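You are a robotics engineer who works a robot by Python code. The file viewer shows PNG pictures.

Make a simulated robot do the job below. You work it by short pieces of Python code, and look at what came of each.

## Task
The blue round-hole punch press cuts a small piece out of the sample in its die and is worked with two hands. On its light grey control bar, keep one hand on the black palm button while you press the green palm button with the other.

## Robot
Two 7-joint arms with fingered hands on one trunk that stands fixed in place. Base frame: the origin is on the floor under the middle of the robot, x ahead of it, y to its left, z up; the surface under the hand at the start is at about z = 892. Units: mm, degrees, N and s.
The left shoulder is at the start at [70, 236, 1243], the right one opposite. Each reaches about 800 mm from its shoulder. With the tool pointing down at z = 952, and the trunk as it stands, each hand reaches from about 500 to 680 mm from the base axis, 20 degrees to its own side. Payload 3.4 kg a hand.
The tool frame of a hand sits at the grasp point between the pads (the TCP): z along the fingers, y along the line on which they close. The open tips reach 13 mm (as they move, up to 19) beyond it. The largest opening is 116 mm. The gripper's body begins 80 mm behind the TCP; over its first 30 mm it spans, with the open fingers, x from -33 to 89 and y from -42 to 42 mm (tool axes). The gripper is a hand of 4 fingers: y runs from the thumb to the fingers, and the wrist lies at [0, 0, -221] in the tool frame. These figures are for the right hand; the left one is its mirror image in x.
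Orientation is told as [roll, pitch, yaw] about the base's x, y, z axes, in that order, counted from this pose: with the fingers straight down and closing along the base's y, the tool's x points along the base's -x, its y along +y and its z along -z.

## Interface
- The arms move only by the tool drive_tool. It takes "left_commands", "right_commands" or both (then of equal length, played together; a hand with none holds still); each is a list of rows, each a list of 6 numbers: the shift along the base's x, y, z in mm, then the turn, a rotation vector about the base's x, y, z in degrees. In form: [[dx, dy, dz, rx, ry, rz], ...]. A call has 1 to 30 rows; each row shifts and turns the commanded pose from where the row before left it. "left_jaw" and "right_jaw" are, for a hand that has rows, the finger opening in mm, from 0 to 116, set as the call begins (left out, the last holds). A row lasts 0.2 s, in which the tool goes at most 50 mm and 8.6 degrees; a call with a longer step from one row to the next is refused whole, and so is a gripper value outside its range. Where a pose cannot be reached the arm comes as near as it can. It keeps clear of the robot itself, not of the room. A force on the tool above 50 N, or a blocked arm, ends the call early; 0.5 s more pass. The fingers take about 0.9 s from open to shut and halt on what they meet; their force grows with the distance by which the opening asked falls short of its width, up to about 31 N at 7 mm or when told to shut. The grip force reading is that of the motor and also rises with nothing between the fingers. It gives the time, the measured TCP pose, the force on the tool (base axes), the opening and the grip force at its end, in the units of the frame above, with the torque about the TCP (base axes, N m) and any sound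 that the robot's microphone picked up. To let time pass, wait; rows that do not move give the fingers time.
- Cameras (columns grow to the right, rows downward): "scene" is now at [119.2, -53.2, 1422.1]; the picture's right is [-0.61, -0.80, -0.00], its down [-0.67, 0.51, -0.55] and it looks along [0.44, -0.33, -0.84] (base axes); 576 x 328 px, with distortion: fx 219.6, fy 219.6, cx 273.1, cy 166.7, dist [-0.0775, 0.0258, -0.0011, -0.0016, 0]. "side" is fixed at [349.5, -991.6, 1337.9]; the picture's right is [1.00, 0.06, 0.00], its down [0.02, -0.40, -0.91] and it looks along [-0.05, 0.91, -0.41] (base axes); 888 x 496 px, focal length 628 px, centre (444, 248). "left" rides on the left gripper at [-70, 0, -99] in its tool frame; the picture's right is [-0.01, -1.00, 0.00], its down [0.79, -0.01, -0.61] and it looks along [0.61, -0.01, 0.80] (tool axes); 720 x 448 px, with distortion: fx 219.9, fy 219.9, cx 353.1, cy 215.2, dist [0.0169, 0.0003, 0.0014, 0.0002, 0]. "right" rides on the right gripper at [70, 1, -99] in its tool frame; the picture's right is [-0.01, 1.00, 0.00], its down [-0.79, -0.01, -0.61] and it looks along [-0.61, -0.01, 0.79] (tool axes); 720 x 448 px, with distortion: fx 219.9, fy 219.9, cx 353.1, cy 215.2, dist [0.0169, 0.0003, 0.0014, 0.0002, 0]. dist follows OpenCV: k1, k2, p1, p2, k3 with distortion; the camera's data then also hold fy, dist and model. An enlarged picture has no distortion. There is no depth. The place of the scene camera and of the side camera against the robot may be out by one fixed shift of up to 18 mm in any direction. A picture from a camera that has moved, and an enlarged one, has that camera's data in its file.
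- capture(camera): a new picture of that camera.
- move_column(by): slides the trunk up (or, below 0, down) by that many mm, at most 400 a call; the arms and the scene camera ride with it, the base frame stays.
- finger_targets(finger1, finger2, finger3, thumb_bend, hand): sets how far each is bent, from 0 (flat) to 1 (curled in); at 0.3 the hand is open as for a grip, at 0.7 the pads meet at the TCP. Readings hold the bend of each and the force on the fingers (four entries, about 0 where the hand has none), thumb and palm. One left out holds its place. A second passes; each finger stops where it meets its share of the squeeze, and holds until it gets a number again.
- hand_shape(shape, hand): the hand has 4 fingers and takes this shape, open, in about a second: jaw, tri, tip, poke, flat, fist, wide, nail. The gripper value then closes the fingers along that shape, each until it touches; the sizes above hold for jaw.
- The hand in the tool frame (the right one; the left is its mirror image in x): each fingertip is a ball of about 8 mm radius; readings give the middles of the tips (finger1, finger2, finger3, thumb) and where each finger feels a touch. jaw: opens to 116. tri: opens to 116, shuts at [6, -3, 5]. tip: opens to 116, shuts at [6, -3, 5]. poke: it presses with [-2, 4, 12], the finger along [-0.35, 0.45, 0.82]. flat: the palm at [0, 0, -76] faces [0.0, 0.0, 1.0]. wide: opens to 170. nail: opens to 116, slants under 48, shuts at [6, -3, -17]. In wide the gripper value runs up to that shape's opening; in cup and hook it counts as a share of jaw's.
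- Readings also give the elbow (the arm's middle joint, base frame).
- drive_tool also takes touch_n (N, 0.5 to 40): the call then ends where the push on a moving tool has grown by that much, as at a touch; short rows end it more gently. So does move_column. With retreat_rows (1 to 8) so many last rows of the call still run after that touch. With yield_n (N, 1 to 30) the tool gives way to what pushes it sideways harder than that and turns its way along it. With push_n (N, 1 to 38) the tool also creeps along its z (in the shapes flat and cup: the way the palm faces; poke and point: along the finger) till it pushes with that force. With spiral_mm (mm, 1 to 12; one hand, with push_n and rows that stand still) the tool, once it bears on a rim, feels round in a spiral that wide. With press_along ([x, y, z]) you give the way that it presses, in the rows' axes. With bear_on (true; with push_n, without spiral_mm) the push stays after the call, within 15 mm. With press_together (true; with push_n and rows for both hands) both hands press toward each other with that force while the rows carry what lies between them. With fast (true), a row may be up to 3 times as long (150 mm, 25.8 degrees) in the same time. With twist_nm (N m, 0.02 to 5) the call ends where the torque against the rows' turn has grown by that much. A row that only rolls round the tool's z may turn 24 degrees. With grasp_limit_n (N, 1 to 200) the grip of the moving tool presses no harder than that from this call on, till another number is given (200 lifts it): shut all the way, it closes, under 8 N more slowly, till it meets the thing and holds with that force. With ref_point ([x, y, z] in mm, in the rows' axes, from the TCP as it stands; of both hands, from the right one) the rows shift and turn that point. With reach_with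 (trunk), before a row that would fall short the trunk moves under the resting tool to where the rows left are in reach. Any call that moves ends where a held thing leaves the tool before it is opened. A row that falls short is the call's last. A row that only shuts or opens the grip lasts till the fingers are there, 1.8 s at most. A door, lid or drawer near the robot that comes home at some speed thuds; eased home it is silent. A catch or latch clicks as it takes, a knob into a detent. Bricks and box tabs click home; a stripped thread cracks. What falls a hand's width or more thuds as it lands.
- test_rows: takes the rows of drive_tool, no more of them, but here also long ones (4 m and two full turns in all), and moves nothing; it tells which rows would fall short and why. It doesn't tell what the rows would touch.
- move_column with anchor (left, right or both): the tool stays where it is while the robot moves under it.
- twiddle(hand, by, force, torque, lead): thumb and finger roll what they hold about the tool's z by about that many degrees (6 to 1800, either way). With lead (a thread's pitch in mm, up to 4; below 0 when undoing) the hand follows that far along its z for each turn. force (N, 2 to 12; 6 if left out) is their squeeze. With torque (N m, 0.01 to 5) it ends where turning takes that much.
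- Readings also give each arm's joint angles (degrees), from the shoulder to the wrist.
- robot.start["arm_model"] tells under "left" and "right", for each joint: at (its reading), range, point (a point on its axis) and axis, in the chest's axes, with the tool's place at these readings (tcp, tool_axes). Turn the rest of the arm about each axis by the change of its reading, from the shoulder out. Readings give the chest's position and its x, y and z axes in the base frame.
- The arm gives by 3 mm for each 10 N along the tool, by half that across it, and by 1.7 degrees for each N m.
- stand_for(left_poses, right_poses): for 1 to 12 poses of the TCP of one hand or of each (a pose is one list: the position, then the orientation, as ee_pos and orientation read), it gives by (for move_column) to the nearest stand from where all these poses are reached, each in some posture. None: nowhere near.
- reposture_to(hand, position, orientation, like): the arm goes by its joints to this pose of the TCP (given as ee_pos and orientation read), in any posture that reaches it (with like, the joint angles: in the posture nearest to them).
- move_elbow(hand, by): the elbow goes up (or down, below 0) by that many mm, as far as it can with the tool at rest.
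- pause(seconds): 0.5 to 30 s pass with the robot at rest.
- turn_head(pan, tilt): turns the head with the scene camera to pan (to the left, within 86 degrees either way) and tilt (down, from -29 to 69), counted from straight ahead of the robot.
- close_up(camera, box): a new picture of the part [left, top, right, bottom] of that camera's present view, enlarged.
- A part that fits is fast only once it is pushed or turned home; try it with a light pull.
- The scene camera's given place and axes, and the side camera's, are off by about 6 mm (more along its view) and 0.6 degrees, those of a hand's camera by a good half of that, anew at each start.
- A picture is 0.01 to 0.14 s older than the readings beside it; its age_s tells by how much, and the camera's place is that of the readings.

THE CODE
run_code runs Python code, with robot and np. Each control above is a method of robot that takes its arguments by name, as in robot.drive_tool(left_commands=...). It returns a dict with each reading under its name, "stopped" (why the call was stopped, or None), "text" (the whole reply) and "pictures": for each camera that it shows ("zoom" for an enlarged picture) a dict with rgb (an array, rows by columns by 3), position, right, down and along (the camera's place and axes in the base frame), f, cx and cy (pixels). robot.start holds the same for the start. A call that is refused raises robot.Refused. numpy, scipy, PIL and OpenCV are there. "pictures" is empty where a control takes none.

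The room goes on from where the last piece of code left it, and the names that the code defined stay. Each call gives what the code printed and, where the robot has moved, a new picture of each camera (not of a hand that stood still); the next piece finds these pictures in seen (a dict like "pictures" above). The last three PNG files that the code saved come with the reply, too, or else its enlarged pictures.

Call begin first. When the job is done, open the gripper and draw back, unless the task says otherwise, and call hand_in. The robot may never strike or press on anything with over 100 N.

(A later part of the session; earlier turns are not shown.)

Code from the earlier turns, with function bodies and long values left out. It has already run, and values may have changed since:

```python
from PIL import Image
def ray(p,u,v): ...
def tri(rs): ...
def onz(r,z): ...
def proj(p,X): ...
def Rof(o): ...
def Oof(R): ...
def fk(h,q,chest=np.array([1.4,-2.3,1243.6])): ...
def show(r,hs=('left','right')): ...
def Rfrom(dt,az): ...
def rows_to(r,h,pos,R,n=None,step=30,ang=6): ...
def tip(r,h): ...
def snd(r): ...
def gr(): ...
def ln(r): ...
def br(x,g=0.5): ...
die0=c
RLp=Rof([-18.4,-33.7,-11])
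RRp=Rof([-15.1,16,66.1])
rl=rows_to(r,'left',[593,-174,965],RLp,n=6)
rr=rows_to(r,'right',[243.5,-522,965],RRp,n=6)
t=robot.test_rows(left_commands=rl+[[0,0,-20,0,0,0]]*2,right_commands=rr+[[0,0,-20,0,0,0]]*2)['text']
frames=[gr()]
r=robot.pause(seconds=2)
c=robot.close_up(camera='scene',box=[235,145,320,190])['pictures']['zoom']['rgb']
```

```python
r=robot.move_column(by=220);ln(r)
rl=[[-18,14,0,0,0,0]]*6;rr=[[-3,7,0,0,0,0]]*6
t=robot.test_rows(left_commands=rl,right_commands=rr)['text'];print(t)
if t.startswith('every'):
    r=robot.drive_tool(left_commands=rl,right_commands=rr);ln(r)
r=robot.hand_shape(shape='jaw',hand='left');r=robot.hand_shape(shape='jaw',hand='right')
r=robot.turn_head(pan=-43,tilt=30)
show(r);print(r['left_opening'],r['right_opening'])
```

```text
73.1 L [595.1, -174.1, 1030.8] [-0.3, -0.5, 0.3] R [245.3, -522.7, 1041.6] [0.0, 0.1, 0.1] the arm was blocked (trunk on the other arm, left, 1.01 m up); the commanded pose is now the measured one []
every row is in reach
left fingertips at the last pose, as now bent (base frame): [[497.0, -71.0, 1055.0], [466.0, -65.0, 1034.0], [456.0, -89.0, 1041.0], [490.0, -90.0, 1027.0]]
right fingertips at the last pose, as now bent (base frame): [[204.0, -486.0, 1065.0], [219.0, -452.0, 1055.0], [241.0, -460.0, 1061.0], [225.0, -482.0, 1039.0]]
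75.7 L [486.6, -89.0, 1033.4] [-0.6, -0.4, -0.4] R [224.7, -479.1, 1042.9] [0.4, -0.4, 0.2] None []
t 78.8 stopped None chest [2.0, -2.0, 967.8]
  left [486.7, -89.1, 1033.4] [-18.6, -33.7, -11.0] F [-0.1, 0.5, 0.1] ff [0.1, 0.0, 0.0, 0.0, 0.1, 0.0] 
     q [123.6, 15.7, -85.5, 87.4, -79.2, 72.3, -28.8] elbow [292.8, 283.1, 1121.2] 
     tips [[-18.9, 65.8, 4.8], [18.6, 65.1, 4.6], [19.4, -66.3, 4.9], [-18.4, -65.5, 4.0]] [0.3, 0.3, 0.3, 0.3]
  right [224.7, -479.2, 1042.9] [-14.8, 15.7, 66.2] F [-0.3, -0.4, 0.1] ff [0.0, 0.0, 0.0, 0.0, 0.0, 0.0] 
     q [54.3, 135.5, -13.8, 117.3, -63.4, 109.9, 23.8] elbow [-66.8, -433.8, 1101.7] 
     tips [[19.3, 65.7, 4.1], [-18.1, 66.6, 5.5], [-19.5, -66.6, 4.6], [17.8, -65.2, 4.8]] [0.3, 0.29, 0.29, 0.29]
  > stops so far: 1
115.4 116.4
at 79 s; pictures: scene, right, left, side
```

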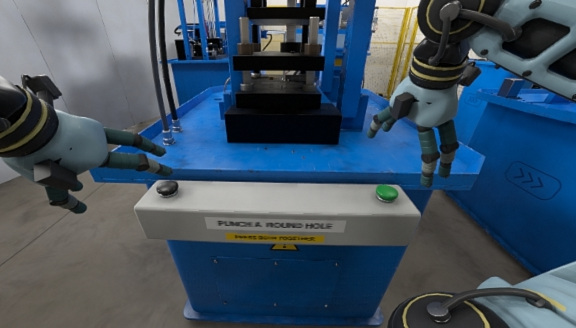

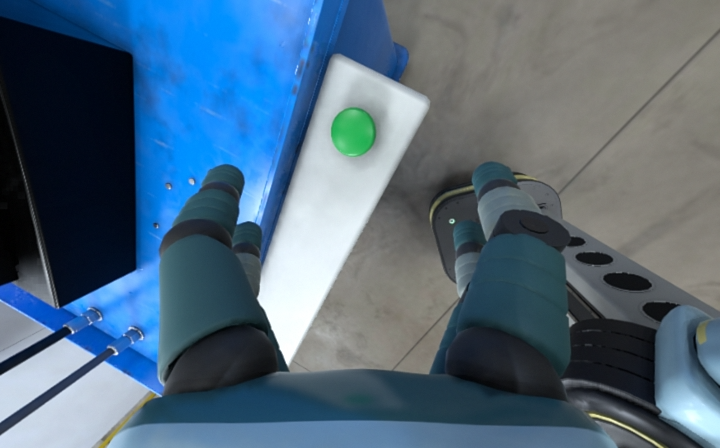

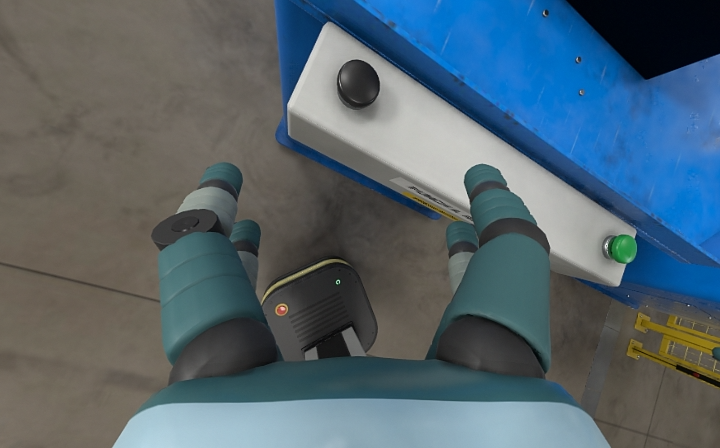

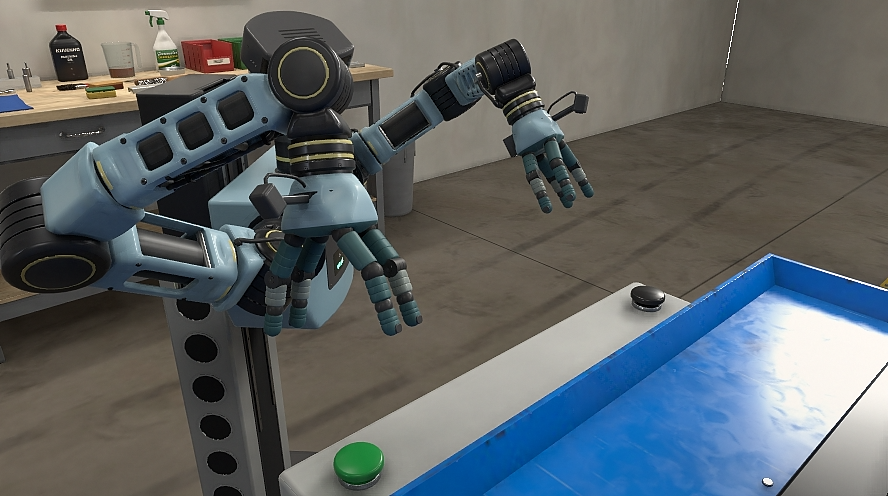

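```python
r=robot.move_column(by=100,touch_n=8);ln(r)
show(r)
```

```text
86.0 L [485.8, -89.0, 1131.0] [0.5, 0.6, 0.2] R [225.9, -480.3, 1143.5] [0.1, 0.0, 0.5] None []
t 86.0 stopped None chest [1.0, -1.4, 1069.1]
  left [485.8, -89.0, 1131.0] [-18.6, -33.7, -11.0] F [0.5, 0.6, 0.2] ff [0.0, 0.0, 0.0, 0.1, 0.0, 0.0] 
     q [124.0, 15.8, -86.1, 87.6, -78.8, 71.8, -28.8] elbow [293.6, 283.7, 1221.2] 
     tips [[-18.9, 65.8, 4.8], [18.6, 65.1, 4.6], [19.4, -66.3, 4.9], [-18.4, -65.5, 4.0]] [0.3, 0.3, 0.3, 0.3]
  right [225.9, -480.3, 1143.5] [-14.8, 15.7, 66.2] F [0.1, 0.0, 0.5] ff [0.1, 0.0, 0.0, 0.0, 0.0, 0.0] 
     q [54.5, 135.6, -14.1, 117.4, -63.5, 109.7, 23.7] elbow [-68.5, -429.9, 1200.8] 
     tips [[19.3, 65.7, 4.1], [-18.1, 66.6, 5.5], [-19.5, -66.6, 4.6], [17.8, -65.2, 4.8]] [0.3, 0.29, 0.29, 0.29]
  > stops so far: 1
at 86 s; pictures: scene, right, left, side
```

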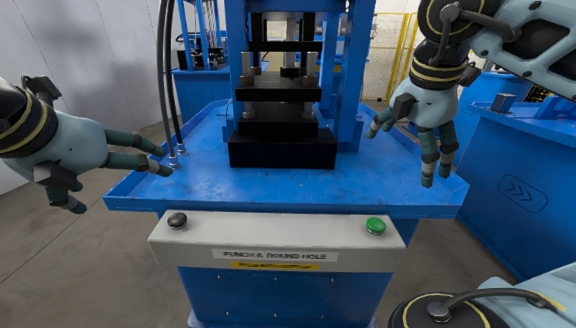

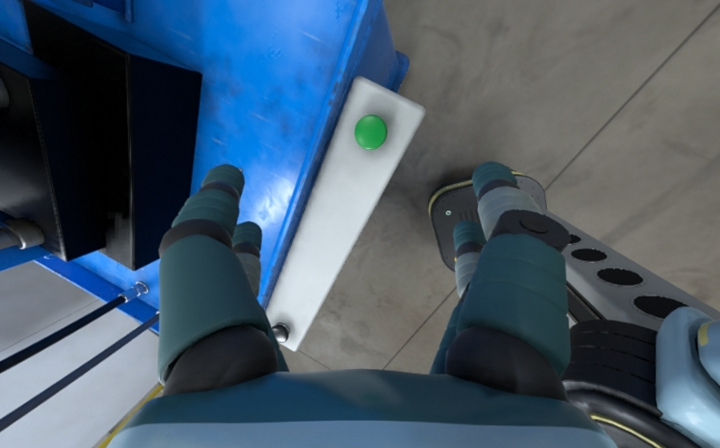

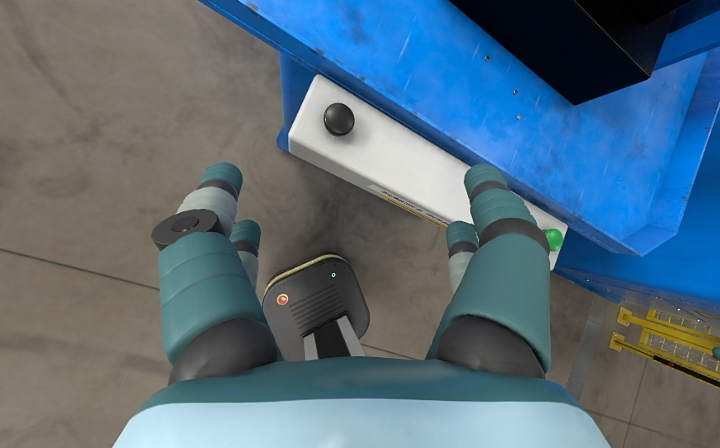

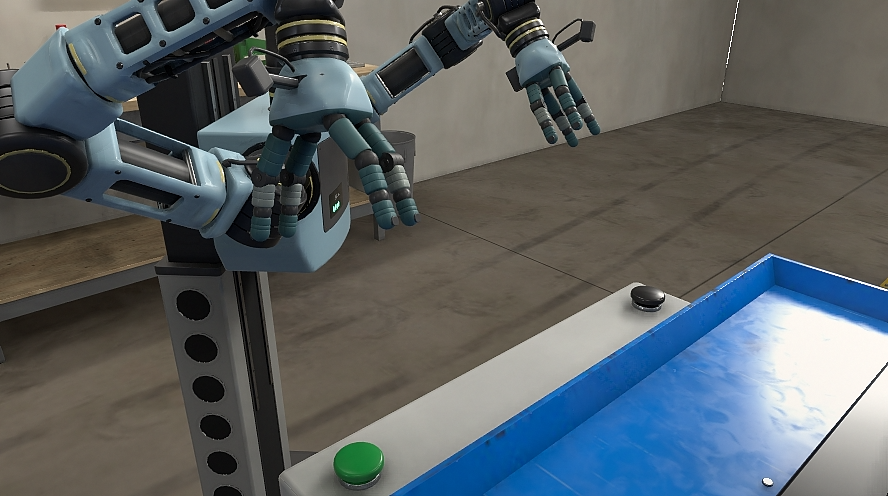

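Request:
hand_in()

```text
Handed in.
```

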